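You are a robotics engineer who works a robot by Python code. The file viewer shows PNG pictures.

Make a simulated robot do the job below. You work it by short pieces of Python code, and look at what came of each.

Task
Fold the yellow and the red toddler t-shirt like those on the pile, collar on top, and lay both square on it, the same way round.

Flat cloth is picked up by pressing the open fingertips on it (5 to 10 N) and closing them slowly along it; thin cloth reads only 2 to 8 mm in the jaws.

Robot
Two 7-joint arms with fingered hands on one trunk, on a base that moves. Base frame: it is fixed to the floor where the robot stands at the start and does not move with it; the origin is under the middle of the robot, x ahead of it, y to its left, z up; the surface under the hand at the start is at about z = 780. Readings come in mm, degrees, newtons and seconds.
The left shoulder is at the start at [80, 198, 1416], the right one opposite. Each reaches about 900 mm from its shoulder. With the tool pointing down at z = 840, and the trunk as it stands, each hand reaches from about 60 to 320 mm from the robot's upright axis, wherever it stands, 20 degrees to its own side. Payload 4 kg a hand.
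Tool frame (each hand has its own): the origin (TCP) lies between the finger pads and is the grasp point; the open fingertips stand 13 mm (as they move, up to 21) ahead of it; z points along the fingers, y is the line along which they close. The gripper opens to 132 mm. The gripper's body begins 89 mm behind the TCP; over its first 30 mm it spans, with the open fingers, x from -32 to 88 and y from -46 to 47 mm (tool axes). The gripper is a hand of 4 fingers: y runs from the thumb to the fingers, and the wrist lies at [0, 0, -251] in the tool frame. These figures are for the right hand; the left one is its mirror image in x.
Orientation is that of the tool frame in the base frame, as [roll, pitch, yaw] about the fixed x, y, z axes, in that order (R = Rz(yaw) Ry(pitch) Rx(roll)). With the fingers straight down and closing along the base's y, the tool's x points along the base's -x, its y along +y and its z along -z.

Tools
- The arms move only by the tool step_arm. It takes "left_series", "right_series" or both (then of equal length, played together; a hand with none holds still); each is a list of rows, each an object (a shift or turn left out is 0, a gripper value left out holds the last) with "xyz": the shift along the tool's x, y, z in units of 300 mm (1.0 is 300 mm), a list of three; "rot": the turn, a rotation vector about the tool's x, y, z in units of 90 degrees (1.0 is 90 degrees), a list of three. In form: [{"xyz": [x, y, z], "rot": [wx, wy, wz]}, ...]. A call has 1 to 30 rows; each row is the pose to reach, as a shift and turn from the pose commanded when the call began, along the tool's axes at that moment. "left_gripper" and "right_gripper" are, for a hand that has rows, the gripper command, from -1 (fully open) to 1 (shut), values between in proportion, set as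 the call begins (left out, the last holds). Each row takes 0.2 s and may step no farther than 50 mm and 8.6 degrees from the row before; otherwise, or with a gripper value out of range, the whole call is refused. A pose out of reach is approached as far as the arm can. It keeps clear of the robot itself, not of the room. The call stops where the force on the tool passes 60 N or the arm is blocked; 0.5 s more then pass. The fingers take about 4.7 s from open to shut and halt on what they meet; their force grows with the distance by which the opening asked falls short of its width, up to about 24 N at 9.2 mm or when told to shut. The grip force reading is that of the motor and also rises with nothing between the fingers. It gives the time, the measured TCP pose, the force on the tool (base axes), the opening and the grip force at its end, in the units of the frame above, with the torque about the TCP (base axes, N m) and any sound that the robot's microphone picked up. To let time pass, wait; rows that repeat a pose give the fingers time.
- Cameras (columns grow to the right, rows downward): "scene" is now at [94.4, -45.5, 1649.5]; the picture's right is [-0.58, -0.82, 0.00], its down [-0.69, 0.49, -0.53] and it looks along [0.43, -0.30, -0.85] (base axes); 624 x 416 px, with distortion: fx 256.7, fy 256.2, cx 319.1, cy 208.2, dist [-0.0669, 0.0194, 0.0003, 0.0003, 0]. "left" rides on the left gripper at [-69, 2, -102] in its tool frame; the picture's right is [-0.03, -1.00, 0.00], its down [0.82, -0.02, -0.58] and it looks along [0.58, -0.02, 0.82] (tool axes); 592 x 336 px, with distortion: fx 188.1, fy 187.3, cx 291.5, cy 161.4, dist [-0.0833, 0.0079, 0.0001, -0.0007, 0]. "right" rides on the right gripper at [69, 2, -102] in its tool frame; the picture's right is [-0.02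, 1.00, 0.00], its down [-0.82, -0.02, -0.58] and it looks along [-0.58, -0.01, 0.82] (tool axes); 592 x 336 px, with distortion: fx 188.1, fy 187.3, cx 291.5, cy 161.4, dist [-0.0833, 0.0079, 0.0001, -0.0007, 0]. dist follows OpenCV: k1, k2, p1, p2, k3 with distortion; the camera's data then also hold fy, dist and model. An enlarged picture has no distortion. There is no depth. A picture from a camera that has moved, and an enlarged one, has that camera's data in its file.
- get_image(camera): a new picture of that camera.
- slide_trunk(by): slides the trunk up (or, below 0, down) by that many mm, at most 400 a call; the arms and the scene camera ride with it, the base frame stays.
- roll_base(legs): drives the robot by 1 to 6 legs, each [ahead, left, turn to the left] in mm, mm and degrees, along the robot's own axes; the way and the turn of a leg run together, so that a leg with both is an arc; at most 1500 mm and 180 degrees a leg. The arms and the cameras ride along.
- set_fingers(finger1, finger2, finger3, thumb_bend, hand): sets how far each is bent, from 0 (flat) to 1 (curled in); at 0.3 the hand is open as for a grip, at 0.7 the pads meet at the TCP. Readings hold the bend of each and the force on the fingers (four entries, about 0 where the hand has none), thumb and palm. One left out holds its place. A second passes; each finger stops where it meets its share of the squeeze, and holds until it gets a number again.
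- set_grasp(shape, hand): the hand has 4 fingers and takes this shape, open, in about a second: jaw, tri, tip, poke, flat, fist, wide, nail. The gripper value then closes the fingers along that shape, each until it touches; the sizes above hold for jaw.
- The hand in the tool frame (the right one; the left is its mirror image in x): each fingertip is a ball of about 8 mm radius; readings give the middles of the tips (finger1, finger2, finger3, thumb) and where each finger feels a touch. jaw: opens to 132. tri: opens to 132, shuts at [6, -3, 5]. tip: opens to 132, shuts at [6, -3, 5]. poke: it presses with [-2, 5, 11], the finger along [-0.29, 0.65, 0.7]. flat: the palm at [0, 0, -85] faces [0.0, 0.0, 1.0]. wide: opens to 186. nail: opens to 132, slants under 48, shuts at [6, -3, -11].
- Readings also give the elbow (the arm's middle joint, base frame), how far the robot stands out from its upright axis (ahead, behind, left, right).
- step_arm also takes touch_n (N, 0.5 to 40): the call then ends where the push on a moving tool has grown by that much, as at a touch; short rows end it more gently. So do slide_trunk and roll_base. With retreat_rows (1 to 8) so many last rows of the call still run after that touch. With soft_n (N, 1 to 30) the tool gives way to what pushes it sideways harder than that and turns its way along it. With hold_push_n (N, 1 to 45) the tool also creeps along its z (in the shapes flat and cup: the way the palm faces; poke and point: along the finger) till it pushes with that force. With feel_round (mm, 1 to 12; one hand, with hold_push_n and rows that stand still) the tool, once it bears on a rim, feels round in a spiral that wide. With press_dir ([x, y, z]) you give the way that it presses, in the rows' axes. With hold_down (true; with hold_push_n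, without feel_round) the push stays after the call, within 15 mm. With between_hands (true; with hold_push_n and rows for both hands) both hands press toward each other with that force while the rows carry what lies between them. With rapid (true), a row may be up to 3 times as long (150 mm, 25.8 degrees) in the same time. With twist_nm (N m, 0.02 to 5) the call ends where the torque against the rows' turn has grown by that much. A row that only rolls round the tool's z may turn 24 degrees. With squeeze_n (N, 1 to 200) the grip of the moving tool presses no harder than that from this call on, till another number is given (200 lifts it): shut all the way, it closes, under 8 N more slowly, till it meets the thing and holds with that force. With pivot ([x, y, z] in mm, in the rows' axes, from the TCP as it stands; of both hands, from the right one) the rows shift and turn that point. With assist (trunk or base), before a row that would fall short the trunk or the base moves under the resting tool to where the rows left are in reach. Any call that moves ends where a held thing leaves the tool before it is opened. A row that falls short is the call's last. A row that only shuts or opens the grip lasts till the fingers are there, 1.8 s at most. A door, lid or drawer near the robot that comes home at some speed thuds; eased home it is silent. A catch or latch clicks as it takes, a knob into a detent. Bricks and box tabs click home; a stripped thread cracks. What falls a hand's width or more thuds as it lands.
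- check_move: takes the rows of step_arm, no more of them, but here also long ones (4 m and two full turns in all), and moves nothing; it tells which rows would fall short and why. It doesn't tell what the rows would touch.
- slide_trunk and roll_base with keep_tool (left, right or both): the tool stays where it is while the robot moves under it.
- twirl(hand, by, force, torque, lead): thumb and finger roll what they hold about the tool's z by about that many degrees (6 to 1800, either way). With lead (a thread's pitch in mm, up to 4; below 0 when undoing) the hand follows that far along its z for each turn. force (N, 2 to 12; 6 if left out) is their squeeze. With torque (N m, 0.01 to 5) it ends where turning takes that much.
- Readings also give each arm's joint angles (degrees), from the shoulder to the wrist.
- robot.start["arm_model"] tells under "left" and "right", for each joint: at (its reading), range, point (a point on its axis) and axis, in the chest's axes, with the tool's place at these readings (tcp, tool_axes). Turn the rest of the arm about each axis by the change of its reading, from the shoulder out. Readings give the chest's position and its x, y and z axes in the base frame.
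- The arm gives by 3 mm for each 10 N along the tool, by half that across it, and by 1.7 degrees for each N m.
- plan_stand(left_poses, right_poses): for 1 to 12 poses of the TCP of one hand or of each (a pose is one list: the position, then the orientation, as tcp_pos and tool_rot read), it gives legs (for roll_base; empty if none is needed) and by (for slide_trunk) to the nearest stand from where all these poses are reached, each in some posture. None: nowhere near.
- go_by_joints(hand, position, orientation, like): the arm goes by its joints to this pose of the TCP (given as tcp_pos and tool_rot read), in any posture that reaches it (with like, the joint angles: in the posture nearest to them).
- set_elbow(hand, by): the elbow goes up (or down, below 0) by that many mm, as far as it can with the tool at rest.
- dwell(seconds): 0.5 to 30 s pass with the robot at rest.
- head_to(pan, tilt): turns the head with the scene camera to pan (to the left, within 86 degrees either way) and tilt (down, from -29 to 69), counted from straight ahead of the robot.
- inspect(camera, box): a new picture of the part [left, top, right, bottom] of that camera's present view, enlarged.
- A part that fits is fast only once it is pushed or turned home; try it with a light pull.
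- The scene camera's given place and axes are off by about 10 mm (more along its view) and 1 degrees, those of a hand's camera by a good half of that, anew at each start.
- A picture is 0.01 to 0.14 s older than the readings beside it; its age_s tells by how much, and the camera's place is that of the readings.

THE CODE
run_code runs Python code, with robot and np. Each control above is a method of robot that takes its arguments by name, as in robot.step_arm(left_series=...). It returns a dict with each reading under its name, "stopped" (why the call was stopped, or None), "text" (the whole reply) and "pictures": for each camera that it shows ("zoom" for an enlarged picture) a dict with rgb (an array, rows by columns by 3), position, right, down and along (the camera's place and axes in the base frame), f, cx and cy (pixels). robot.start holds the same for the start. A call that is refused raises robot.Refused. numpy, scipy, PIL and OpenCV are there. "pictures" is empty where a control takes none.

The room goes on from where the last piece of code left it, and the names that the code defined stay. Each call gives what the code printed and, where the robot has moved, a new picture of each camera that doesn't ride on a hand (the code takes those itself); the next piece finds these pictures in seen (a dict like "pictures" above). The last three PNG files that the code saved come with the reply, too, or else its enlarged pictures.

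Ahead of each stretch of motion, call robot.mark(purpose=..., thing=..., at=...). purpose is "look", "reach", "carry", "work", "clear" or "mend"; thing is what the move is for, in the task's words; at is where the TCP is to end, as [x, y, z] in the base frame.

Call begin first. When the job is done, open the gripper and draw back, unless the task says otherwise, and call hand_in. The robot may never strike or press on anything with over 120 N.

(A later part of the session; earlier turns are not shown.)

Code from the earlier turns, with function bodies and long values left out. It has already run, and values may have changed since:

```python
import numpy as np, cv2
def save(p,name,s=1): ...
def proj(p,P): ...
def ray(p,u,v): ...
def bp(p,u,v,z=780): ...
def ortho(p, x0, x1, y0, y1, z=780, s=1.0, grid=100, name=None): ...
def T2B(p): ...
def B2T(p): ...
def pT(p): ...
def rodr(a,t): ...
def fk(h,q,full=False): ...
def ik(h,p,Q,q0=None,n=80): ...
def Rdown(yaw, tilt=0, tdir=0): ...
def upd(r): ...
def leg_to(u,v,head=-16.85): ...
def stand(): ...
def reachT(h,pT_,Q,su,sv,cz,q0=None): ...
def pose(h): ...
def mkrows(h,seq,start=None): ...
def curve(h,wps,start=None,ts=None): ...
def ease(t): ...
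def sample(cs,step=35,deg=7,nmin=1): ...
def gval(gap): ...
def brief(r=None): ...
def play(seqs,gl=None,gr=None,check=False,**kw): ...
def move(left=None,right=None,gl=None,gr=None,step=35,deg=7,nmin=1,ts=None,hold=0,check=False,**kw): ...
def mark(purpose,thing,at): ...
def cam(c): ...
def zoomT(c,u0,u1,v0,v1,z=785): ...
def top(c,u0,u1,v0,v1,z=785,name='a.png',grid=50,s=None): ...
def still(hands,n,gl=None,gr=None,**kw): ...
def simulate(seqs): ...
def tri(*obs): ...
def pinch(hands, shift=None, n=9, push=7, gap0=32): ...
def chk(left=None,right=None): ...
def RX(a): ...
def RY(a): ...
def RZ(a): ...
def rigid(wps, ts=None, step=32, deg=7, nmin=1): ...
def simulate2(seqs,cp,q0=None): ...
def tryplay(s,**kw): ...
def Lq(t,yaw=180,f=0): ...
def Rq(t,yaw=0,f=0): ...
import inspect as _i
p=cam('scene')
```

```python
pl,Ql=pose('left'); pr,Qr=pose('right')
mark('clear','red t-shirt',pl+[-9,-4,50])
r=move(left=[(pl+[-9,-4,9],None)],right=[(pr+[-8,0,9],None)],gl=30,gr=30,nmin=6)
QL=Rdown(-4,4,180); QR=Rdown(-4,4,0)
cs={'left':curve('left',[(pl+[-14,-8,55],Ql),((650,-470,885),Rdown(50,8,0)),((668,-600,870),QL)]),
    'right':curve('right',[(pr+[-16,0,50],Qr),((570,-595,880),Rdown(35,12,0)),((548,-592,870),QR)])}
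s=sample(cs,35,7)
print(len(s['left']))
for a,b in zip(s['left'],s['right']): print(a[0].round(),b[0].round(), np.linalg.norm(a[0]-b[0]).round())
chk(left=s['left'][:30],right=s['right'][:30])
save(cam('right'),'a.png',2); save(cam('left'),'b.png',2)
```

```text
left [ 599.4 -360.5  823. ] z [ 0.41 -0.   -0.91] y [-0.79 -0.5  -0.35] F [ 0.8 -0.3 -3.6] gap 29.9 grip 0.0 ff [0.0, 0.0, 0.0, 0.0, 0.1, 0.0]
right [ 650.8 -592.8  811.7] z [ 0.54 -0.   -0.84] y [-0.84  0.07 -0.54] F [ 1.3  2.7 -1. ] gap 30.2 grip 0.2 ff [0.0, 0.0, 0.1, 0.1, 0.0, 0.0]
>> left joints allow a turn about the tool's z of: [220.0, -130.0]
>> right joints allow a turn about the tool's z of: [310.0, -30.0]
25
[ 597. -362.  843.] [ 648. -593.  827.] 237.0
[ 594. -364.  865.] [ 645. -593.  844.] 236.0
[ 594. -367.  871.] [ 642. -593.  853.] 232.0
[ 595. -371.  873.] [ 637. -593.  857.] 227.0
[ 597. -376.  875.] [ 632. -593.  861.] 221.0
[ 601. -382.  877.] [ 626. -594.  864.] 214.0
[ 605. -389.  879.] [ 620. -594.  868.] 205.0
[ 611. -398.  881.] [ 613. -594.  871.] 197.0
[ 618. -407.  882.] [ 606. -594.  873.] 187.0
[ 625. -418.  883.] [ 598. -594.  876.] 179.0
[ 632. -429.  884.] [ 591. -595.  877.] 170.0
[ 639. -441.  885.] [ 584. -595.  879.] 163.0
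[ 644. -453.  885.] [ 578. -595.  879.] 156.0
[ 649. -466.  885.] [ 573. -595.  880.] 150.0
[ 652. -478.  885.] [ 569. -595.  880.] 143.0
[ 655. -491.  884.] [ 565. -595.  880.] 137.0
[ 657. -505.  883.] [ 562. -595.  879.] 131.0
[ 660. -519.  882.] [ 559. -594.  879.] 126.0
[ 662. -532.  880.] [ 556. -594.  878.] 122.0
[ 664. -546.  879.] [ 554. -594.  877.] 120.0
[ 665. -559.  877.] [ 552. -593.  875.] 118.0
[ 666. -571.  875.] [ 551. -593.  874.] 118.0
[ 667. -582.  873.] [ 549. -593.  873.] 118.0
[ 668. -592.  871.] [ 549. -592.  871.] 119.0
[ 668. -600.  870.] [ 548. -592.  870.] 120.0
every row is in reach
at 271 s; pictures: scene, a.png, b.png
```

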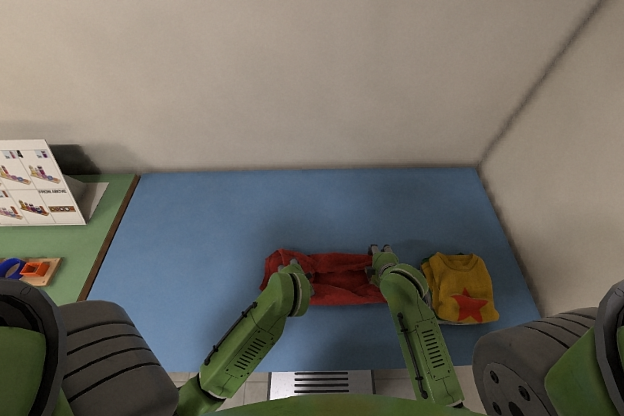

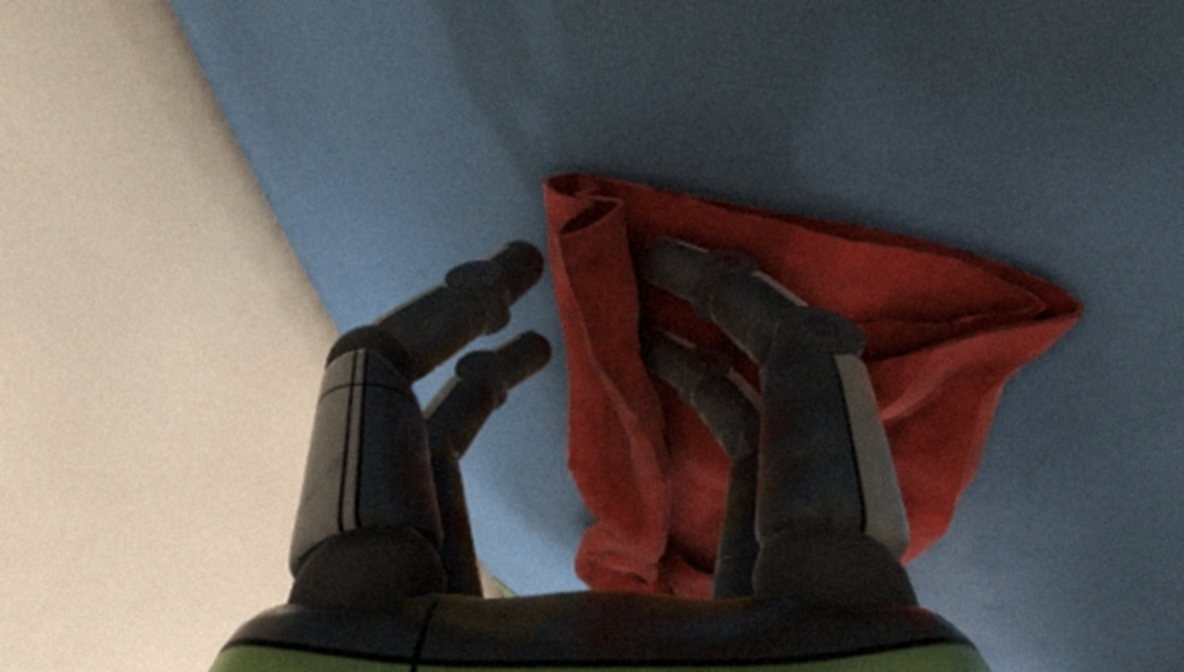

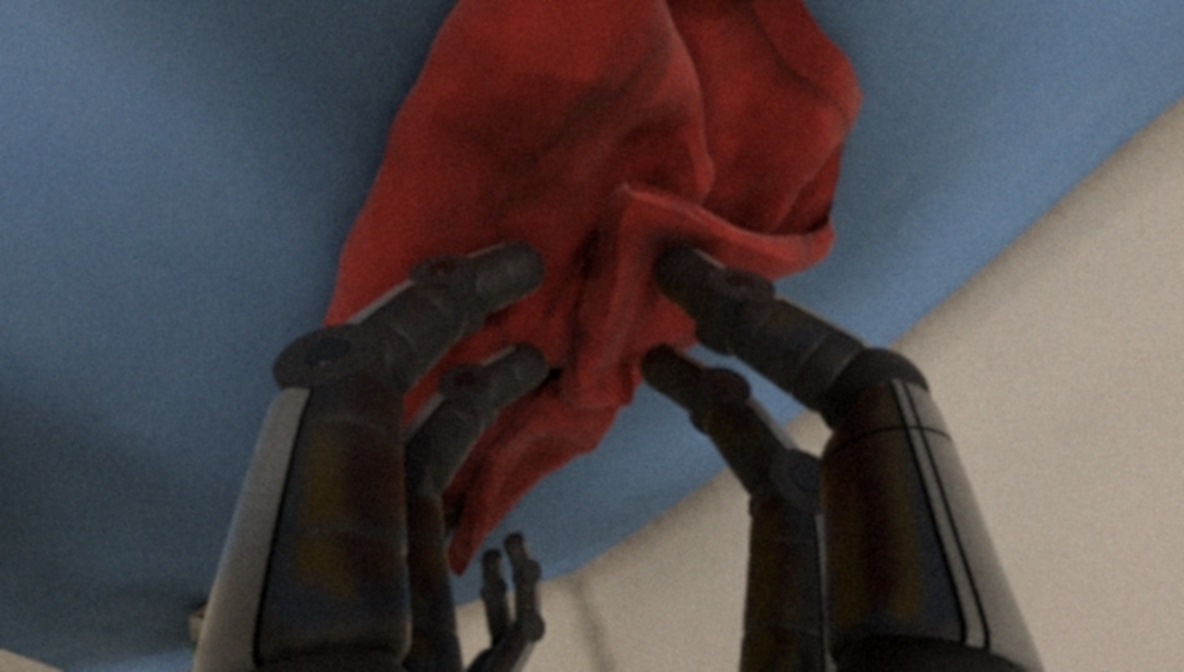

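```python
mark('reach','red t-shirt hem',[608,-596,870])
r=play(s,gl=36,gr=36)
Z=top('scene',450,780,-720,-200,z=790,name='a.png')
save(cam('right'),'b.png',2); save(cam('left'),'c.png',2)
```

```text
left [ 668.3 -600.6  869.7] z [-0.07  0.01 -1.  ] y [0.06 1.   0.  ] F [-1.5 -0.8 -1.3] gap 35.1 grip 0.1 ff [0.0, 0.0, 0.0, 0.0, 0.1, 0.0]
right [ 547.9 -592.3  870.2] z [ 0.07  0.   -1.  ] y [0.07 1.   0.01] F [ 1.   1.1 -0.3] gap 35.7 grip 0.1 ff [0.0, 0.0, 0.0, 0.0, 0.1, 0.1]
>> left joints allow a turn about the tool's z of: [80.0, -280.0]
>> right joints allow a turn about the tool's z of: [200.0, -170.0]
at 277 s; pictures: scene, a.png, b.png, c.png
```

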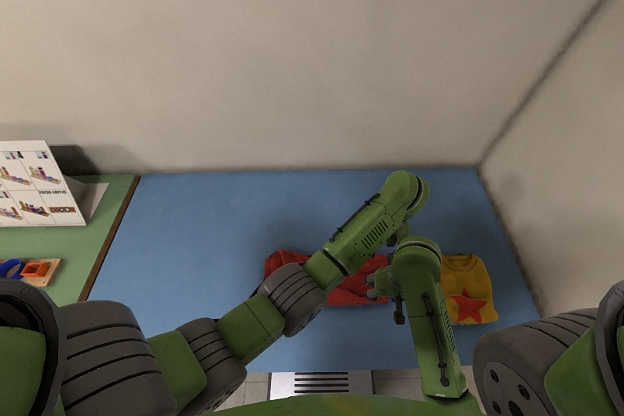

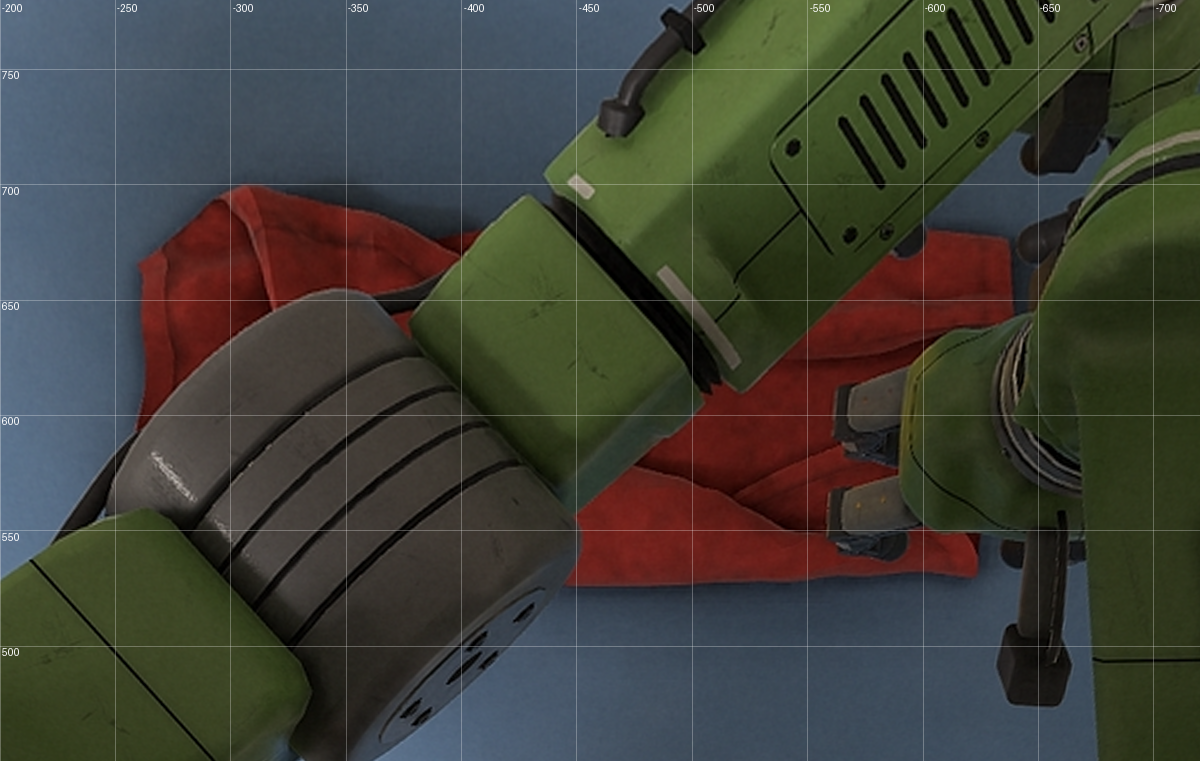

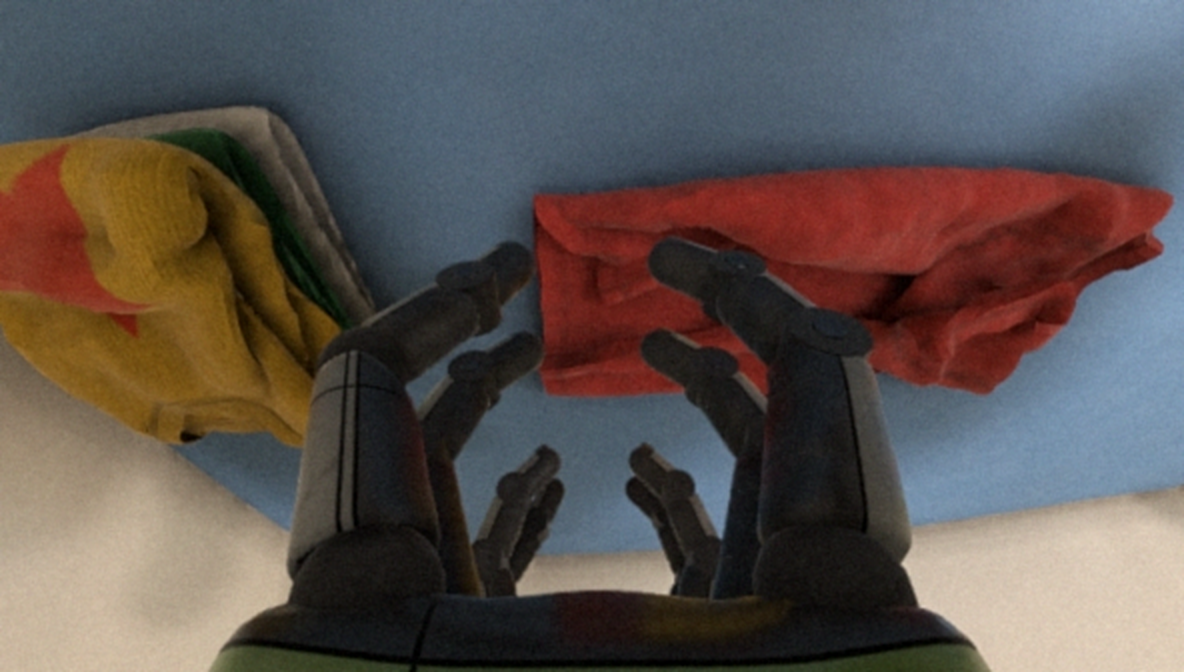

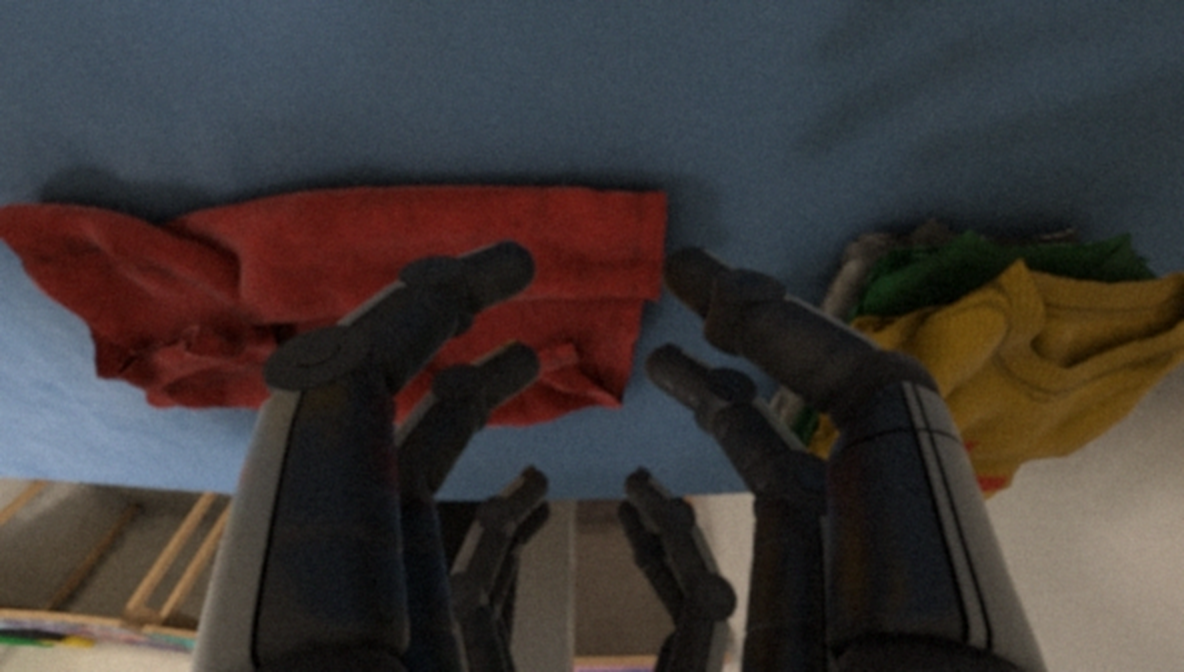

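```python
brief(); print(stand())
PL=pT(cam('left')); PR=pT(cam('right'))
ortho(PL,480,740,-720,-220,z=788,s=2.4,grid=20,name='a.png')
ortho(PR,480,740,-720,-220,z=788,s=2.4,grid=20,name='b.png')
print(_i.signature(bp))
print('L far corner',bp(PL,666/2,192/2,788),' near',bp(PL,622/2,405/2,788),'flap edge',bp(PL,660/2,298/2,792))
print('R near corner',bp(PR,535/2,196/2,788),' far',bp(PR,545/2,393/2,788))
```

```text
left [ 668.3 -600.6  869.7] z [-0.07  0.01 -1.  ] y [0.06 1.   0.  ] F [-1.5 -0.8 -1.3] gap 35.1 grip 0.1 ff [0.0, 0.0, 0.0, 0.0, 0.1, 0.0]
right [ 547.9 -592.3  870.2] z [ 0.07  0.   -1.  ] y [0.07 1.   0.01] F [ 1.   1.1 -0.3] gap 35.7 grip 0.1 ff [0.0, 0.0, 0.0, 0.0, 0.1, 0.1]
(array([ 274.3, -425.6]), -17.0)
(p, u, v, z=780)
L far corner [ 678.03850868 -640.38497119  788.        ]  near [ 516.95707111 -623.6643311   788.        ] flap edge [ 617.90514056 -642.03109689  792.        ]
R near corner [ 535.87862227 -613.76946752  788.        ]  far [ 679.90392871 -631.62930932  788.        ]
at 277 s; pictures: a.png, b.png
```

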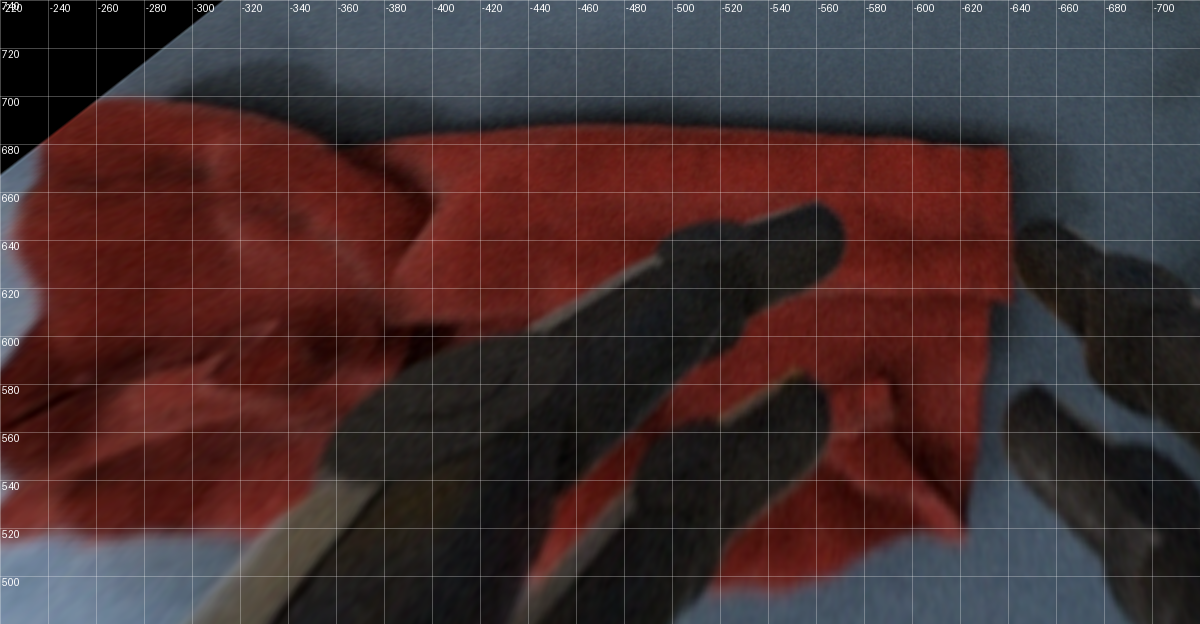

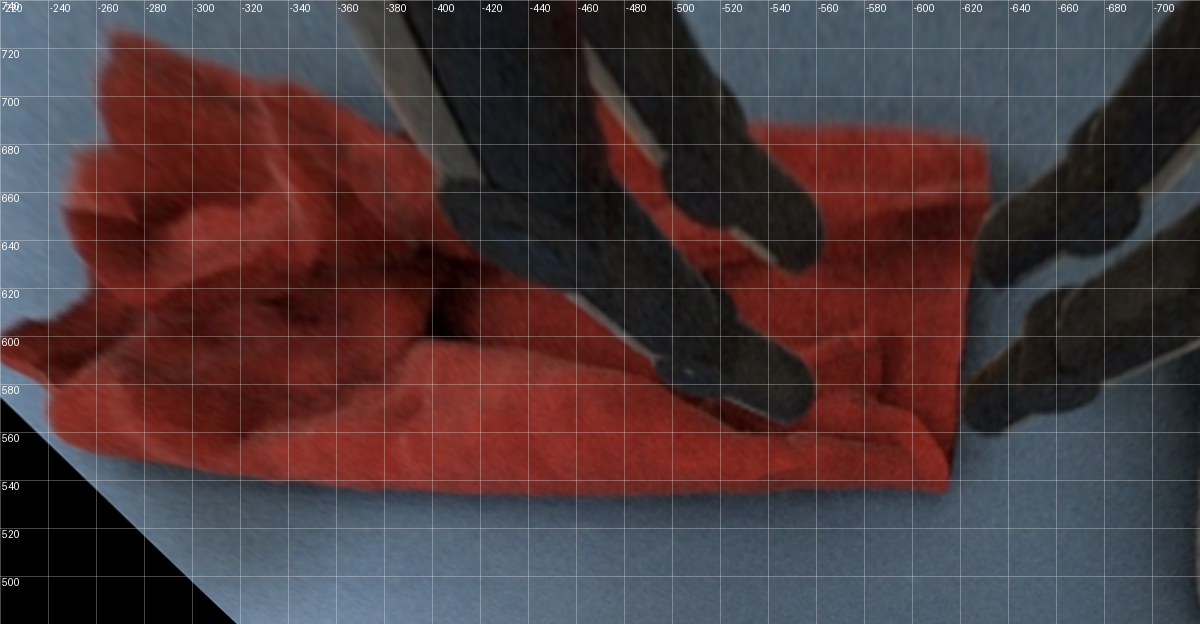

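```python
QL=Rdown(-5,6,180-5); QR=Rdown(-5,6,-5)
gL=np.array([661,-606,803.]); gR=np.array([555,-594,803.])
cs={'left':curve('left',[(gL+[0,0,25],QL),(gL,QL)]),'right':curve('right',[(gR+[0,0,25],QR),(gR,QR)])}
s=sample(cs,18,7)
chk(left=s['left'],right=s['right'])
# the lift that follows
L=[(gL+[0,13,-8],QL),(gL+[2,30,30],QL),(gL+[3,70,85],QL)]; R=[(gR+[0,13,-8],QR),(gR+[2,30,30],QR),(gR+[3,70,85],QR)]
chk(left=s['left']+L,right=s['right']+R)
```

```text
every row is in reach
every row is in reach
at 277 s; pictures: scene
```

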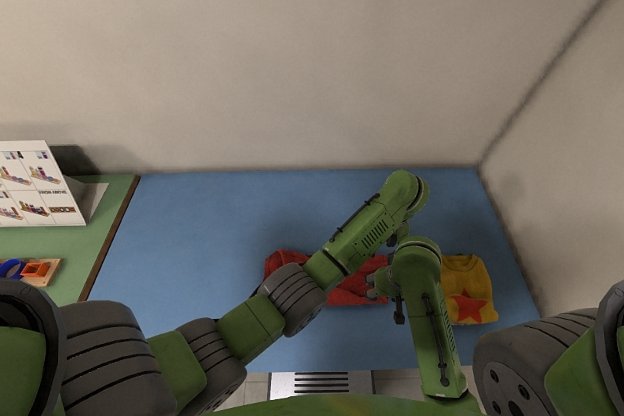

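```python
mark('reach','red t-shirt hem',(gL+gR)/2)
r=play(s,gl=36,gr=36)
save(cam('right'),'b.png',2); save(cam('left'),'c.png',2)
```

```text
left [ 660.6 -605.9  803.2] z [-0.11  0.01 -0.99] y [ 0.09  1.   -0.  ] F [-1.2 -1.2 -0.8] gap 35.1 grip 0.1 ff [0.0, 0.0, 0.0, 0.0, 0.0, 0.1]
right [ 554.9 -594.1  802.5] z [ 0.1  -0.01 -0.99] y [ 0.08  1.   -0.  ] F [-1.5  1.3  2.2] gap 35.7 grip 0.0 ff [0.1, 0.0, 0.1, 0.0, 0.0, 0.1]
>> left joints allow a turn about the tool's z of: [90.0, -260.0]
>> right joints allow a turn about the tool's z of: [210.0, -140.0]
at 278 s; pictures: scene, b.png, c.png
```

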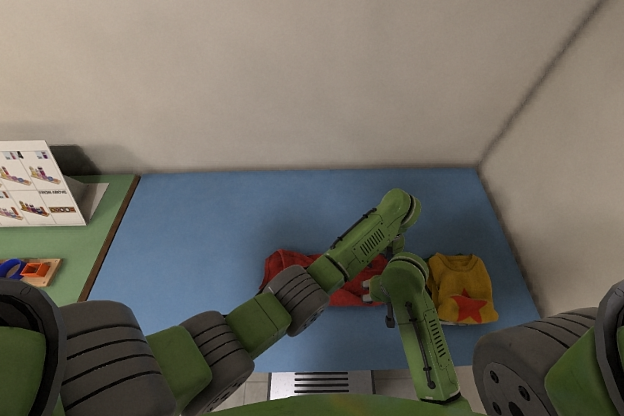

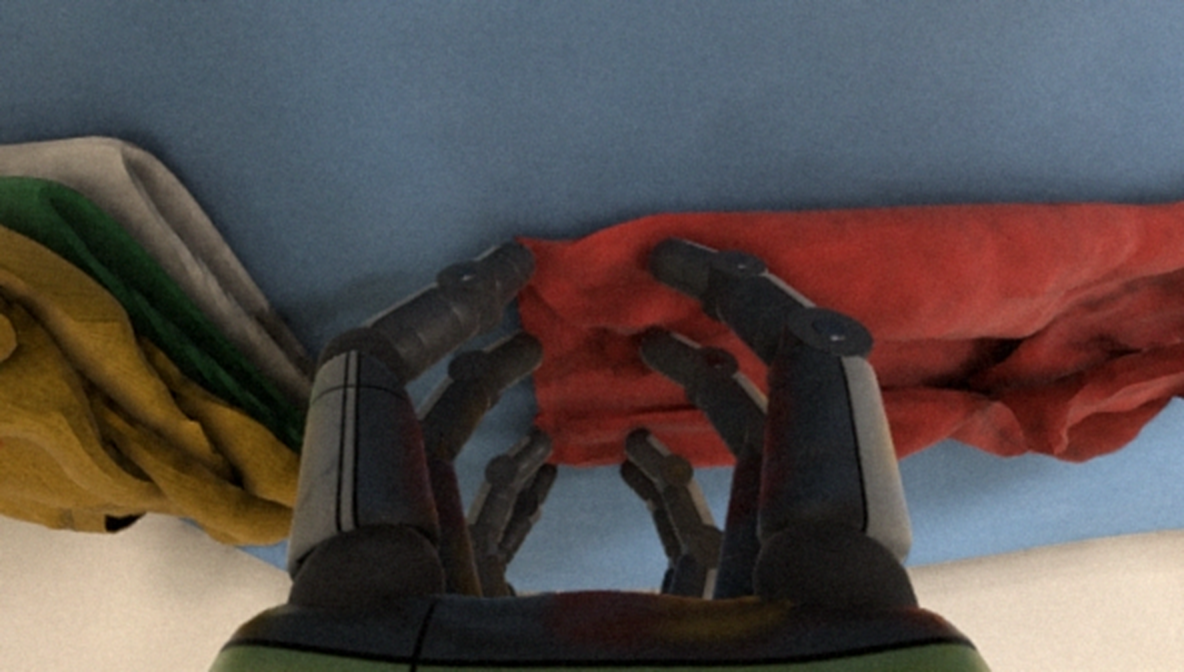

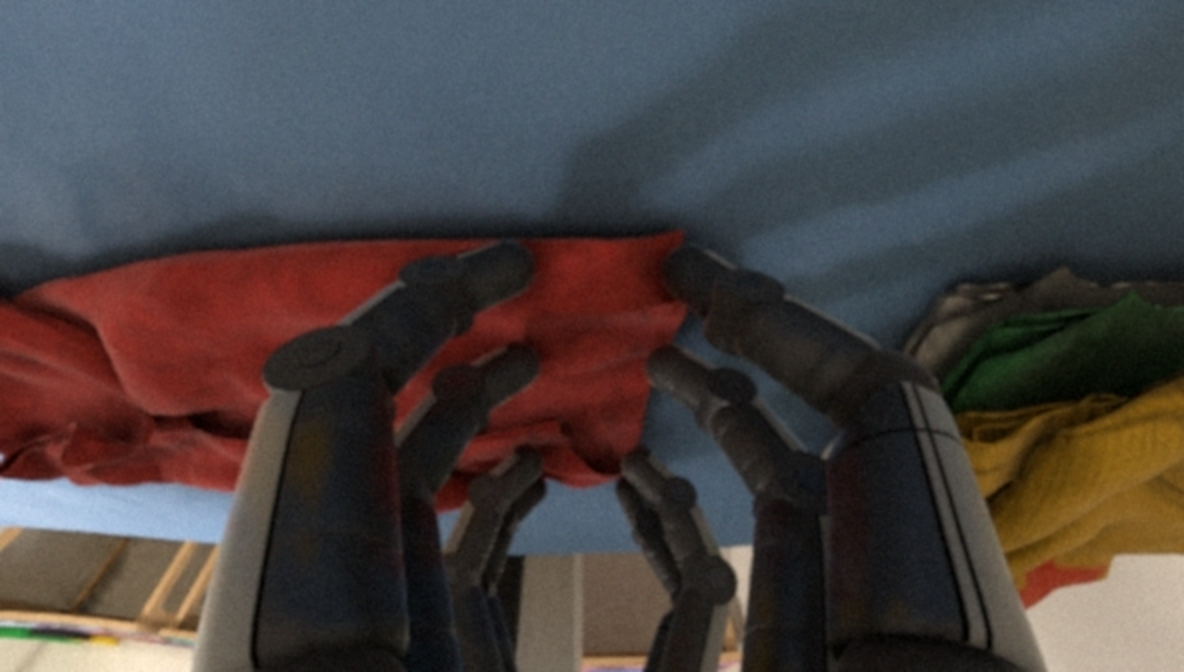

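```python
mark('work','red t-shirt hem',(gL+gR)/2+[1,13,-8])
r=pinch(['left','right'],{'left':[1,13,0],'right':[1,13,0]},gap0=36)
pl,Ql=pose('left'); pr,Qr=pose('right')
mark('work','red t-shirt',[611,-530,888])
r=move(left=[((pl[0]+1,pl[1]+12,835),QL),((663,pl[1]+57,888),QL)],right=[((pr[0]+1,pr[1]+12,835),QR),((557,pr[1]+57,888),QR)],step=22)
save(cam('right'),'b.png',2); save(cam('left'),'c.png',2)
```

```text
left [ 660.3 -606.4  797.1] z [-0.1   0.01 -0.99] y [ 0.09  1.   -0.  ] F [1.3 0.4 7.3] gap 36.0 grip 0.1 ff [0.0, 0.0, 0.0, 0.0, 0.1, 0.1]
right [ 554.9 -593.3  799.8] z [ 0.1  -0.01 -0.99] y [ 0.08  1.   -0.  ] F [-0.6  1.4  3.3] gap 35.7 grip 0.1 ff [0.1, 0.1, 0.0, 0.0, 0.0, 0.0]
>> left joints allow a turn about the tool's z of: [90.0, -260.0]
>> right joints allow a turn about the tool's z of: [210.0, -140.0]
left [ 661.2 -594.   797.6] z [-0.1   0.01 -0.99] y [ 0.09  1.   -0.  ] F [-0.7 -1.4  6.1] gap 0.0 grip 23.6 ff [0.0, 0.0, 0.0, 0.0, 0.0, 0.0]
right [ 555.9 -580.3  798.2] z [ 0.1  -0.01 -0.99] y [0.09 1.   0.  ] F [-0.7  0.6  5.6] gap 0.0 grip 24.0 ff [0.0, 0.1, 0.0, 0.1, 0.0, 0.0]
>> left joints allow a turn about the tool's z of: [90.0, -260.0]
>> right joints allow a turn about the tool's z of: [210.0, -140.0]
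left [ 662.5 -536.1  883.8] z [-0.11  0.01 -0.99] y [ 0.08  1.   -0.  ] F [ 0.5 -0.3 -2.2] gap 0.0 grip 24.1 ff [0.0, 0.0, 0.0, 0.0, 0.1, 0.1]
right [ 557.  -524.1  885.5] z [ 0.1  -0.01 -0.99] y [ 0.09  1.   -0.01] F [-0.9  0.2  0. ] gap 0.0 grip 24.2 ff [0.1, 0.0, 0.0, 0.0, 0.0, 0.0]
>> left joints allow a turn about the tool's z of: [70.0, -290.0]
>> right joints allow a turn about the tool's z of: [180.0, -190.0]
at 284 s; pictures: scene, b.png, c.png
```

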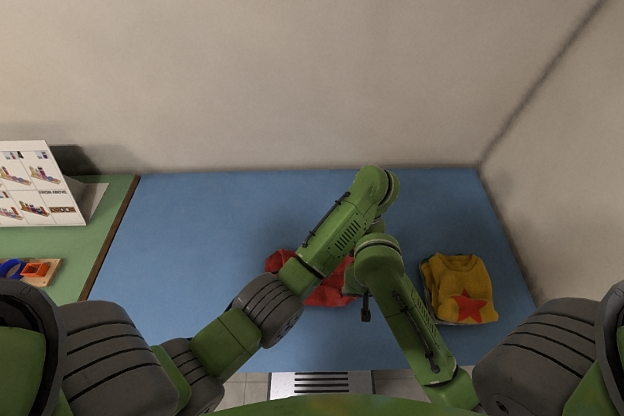

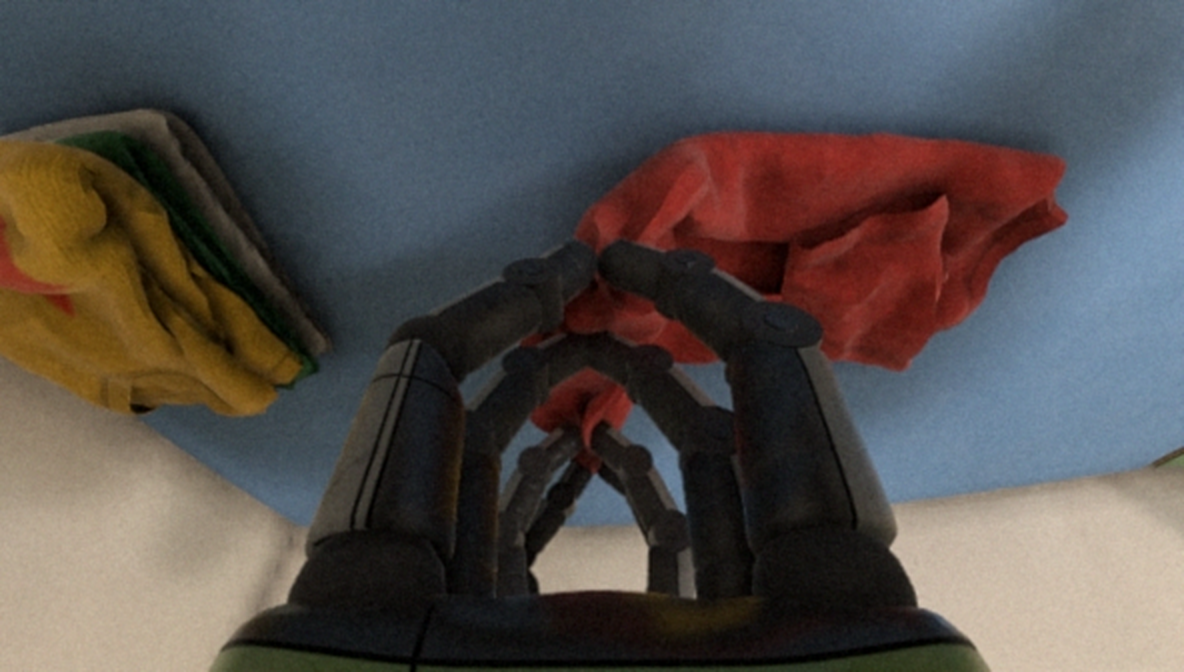

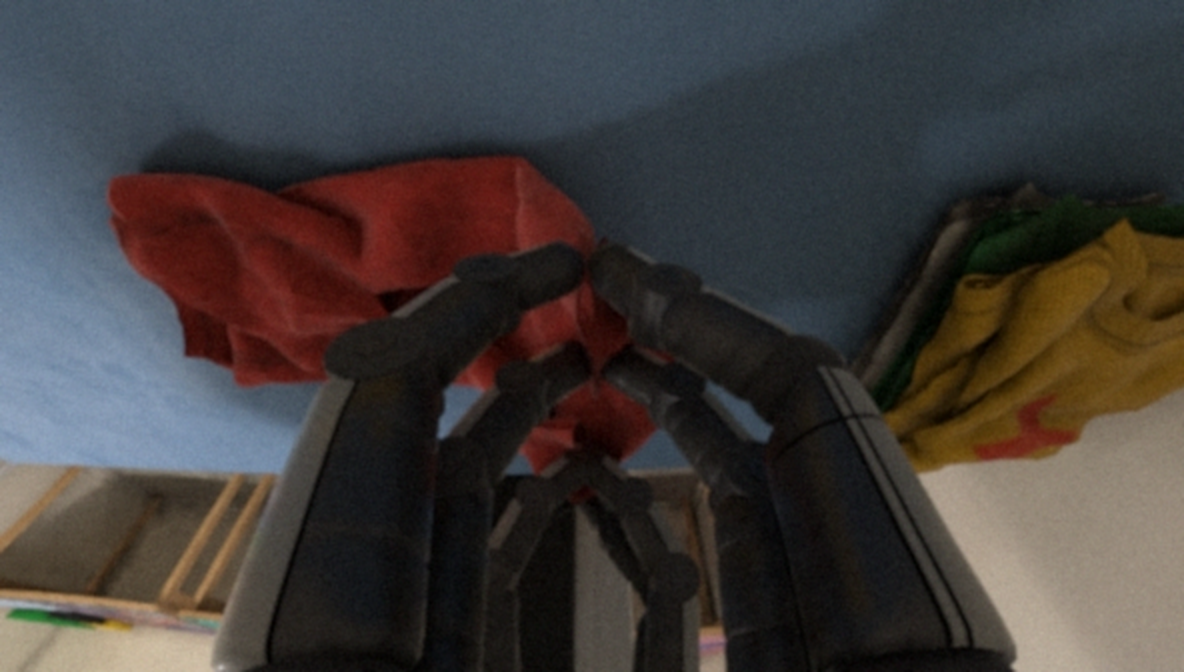

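```python
mark('work','red t-shirt',[611,-360,886])
st,hd=stand()
leg=leg_to(st[0]+3,st[1]+170,head=hd); print(leg)
r=upd(robot.roll_base(legs=[leg])); brief(r); print(stand())
Z=top('scene',450,780,-560,-160,z=790,name='a.png',grid=20)
save(cam('right'),'b.png',2); save(cam('left'),'c.png',2)
```

```text
[2.5240402901658574, 169.957858705372, 0.0]
left [ 665.4 -371.6  883.4] z [-0.11  0.01 -0.99] y [0.08 1.   0.  ] F [-0.7  0.4 -3.7] gap 0.0 grip 24.3 ff [0.0, 0.0, 0.0, 0.0, 0.0, 0.0]
right [ 560.3 -359.4  885.4] z [ 0.11 -0.01 -0.99] y [0.09 1.   0.  ] F [-0.4  2.8 -0.3] gap 0.0 grip 24.0 ff [0.0, 0.1, 0.0, 0.1, 0.1, 0.0]
(array([ 273.1, -258.3]), -16.9)
at 286 s; pictures: scene, a.png, b.png, c.png
```

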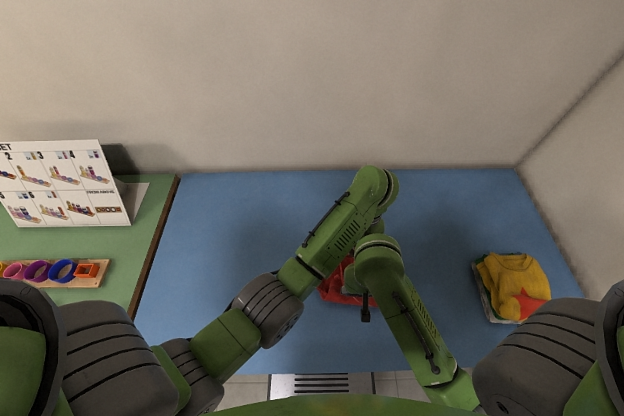

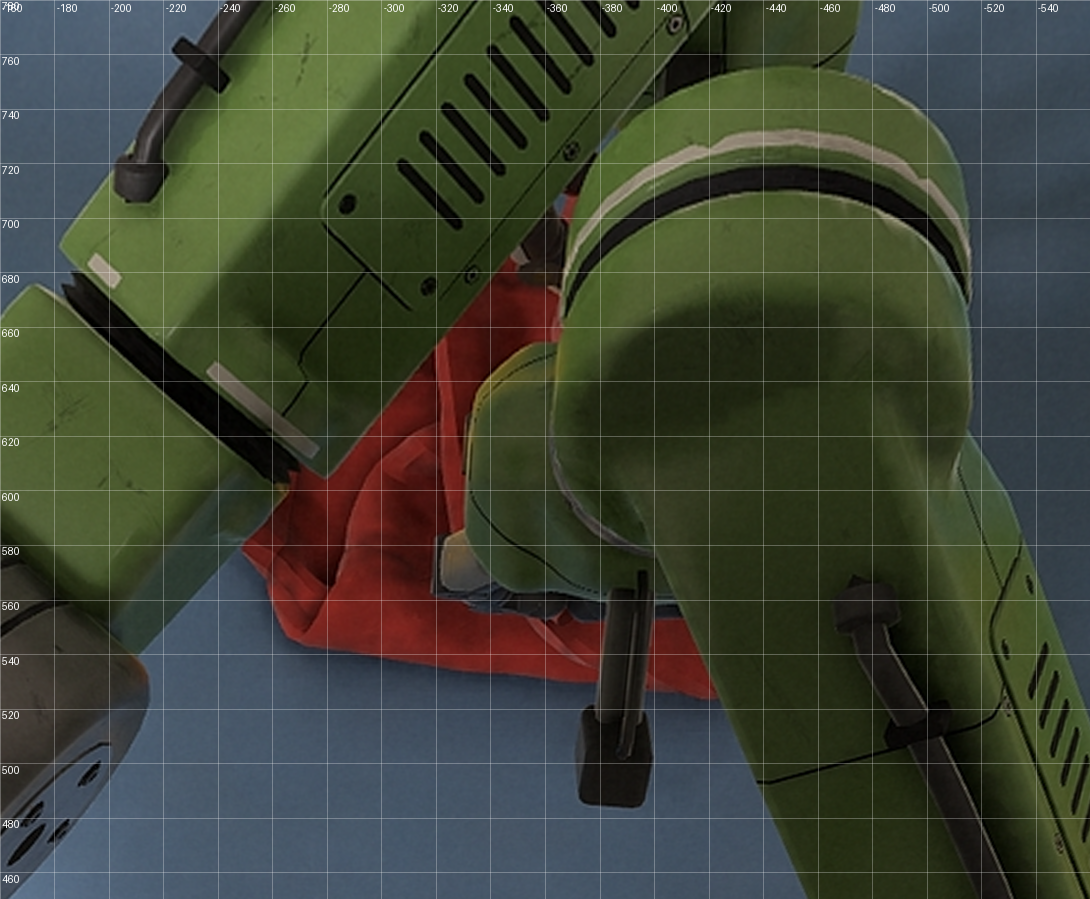

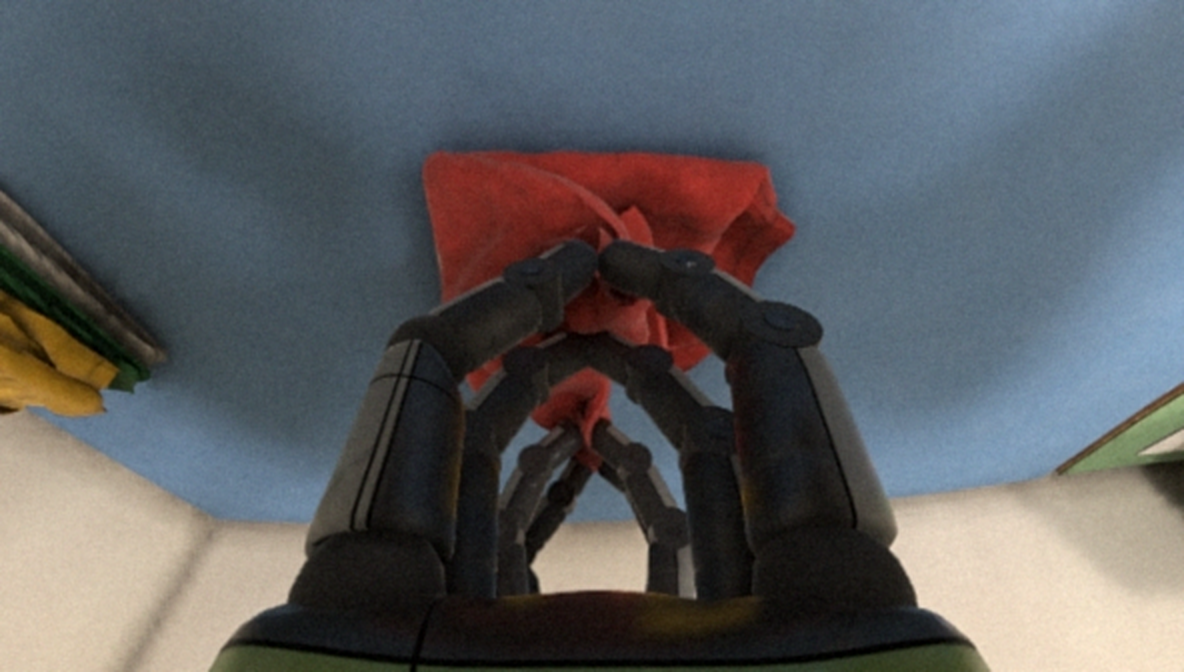

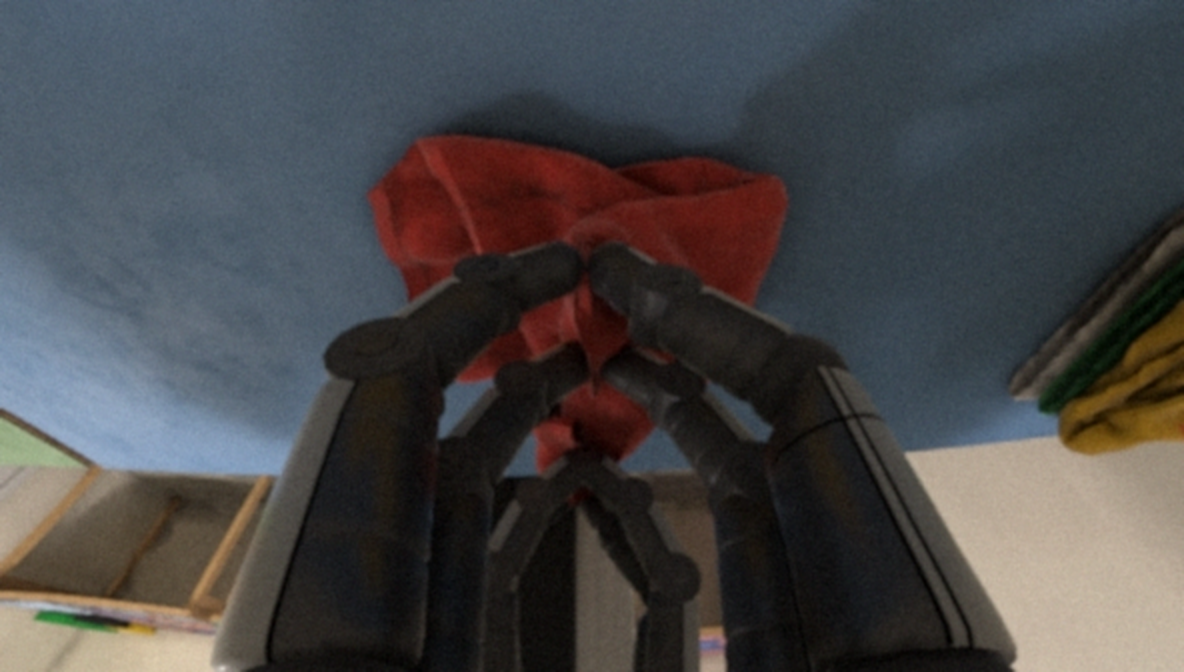

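```python
PL=pT(cam('left')); PR=pT(cam('right'))
ortho(PL,490,740,-520,-200,z=790,s=3,grid=20,name='a.png')
ortho(PR,490,740,-520,-200,z=790,s=3,grid=20,name='b.png')
for n,P,pts in [('L',PL,[(420,138),(368,195),(782,180),(700,157)]),('R',PR,[(428,157),(768,167),(795,230),(472,388)])]:
    for x,y in pts: print(n,x,y,bp(P,x/2,y/2,790).round(),bp(P,x/2,y/2,805).round())
```

```text
L 420 138 [ 701. -290.  790.] [ 705. -297.  805.]
L 368 195 [ 676. -253.  790.] [ 681. -263.  805.]
L 782 180 [ 671. -468.  790.] [ 677. -461.  805.]
L 700 157 [ 684. -424.  790.] [ 689. -420.  805.]
R 428 157 [ 531. -427.  790.] [ 527. -420.  805.]
R 768 167 [ 554. -259.  790.] [ 548. -266.  805.]
R 795 230 [ 592. -236.  790.] [ 583. -245.  805.]
R 472 388 [ 709. -460.  790.] [ 691. -451.  805.]
at 286 s; pictures: a.png, b.png
```

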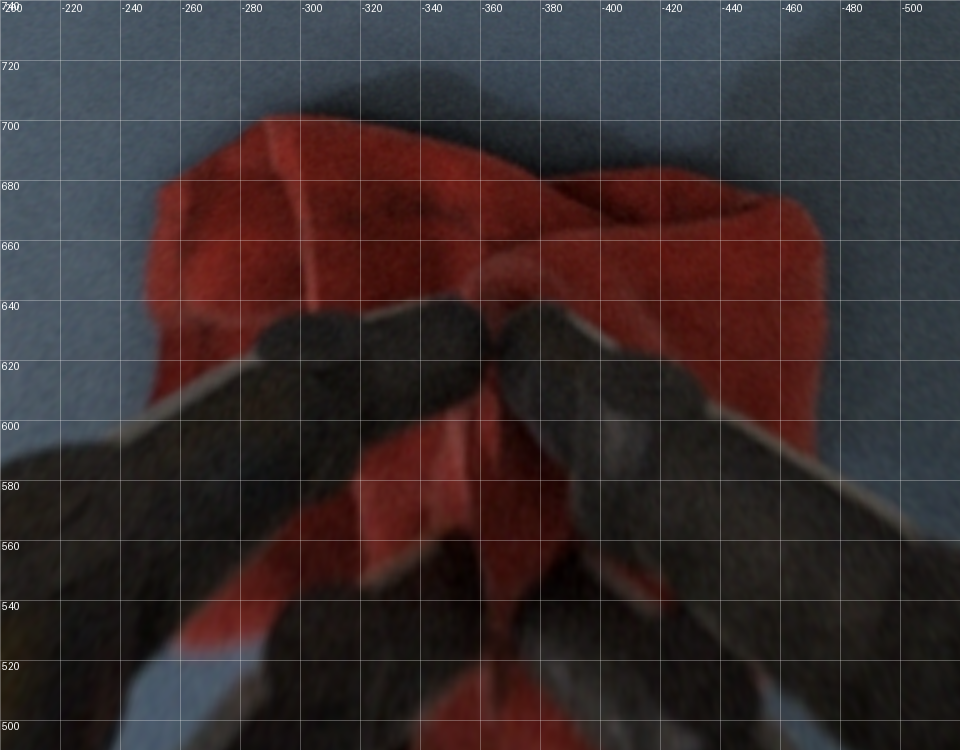

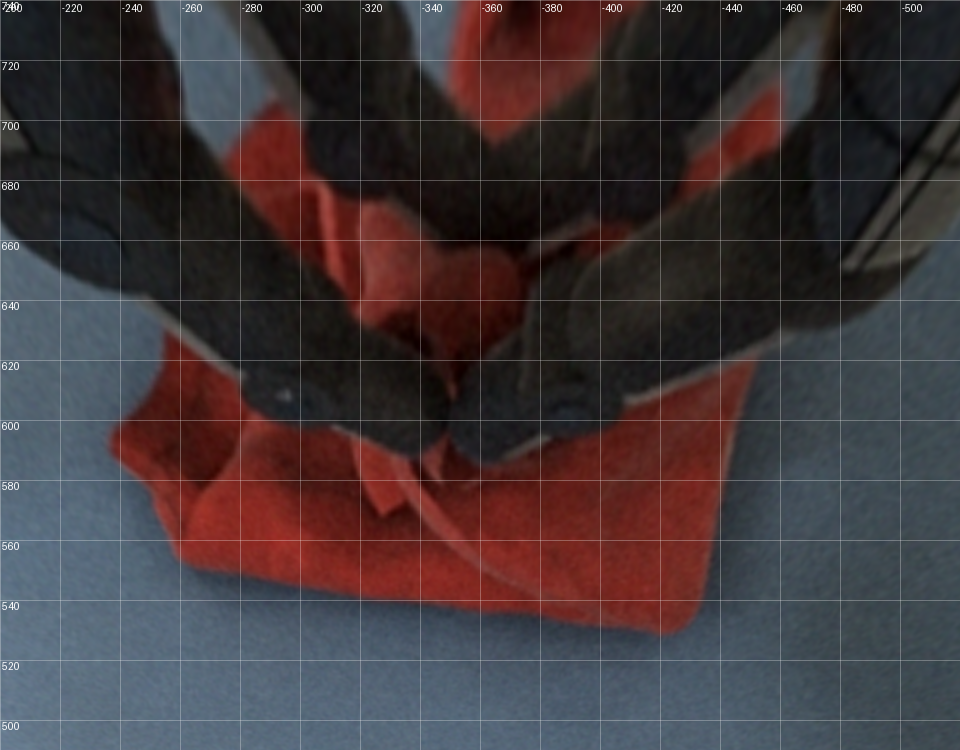

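```python
QL2=RX(-23)@Rdown(-8,6,172); QR2=RX(-12)@Rdown(-8,6,-8)
eL=np.array([672,-318,824.]); eR=np.array([567,-302,824.])
pl,Ql=pose('left'); pr,Qr=pose('right')
cs={'left':curve('left',[((670,-335,862),RX(-12)@Rdown(-7,6,173)),(eL,QL2)]),'right':curve('right',[((565,-320,863),RX(-6)@Rdown(-7,6,-7)),(eR,QR2)])}
s=sample(cs,16,5); print(len(s['left']), QL2[:,2].round(2))
mark('work','red t-shirt',(eL+eR)/2)
r=tryplay(s)
PL=pT(cam('left')); PR=pT(cam('right'))
save(PR,'b.png',2); save(PL,'c.png',2)
```

```text
7 [-0.1  -0.38 -0.92]
left [ 671.9 -314.8  824.7] z [-0.1  -0.38 -0.92] y [ 0.14  0.91 -0.39] F [ 0.4 -1.3 -1. ] gap 0.0 grip 24.0 ff [0.0, 0.0, 0.1, 0.0, 0.1, 0.0]
right [ 567.  -298.6  824.1] z [ 0.1  -0.22 -0.97] y [ 0.14  0.97 -0.21] F [-0.5  2.4  0.9] gap 0.0 grip 24.5 ff [0.0, 0.0, 0.1, 0.0, 0.0, 0.0]
>> left joints allow a turn about the tool's z of: [60.0, -280.0]
>> right joints allow a turn about the tool's z of: [160.0, -200.0]
at 288 s; pictures: scene, b.png, c.png
```

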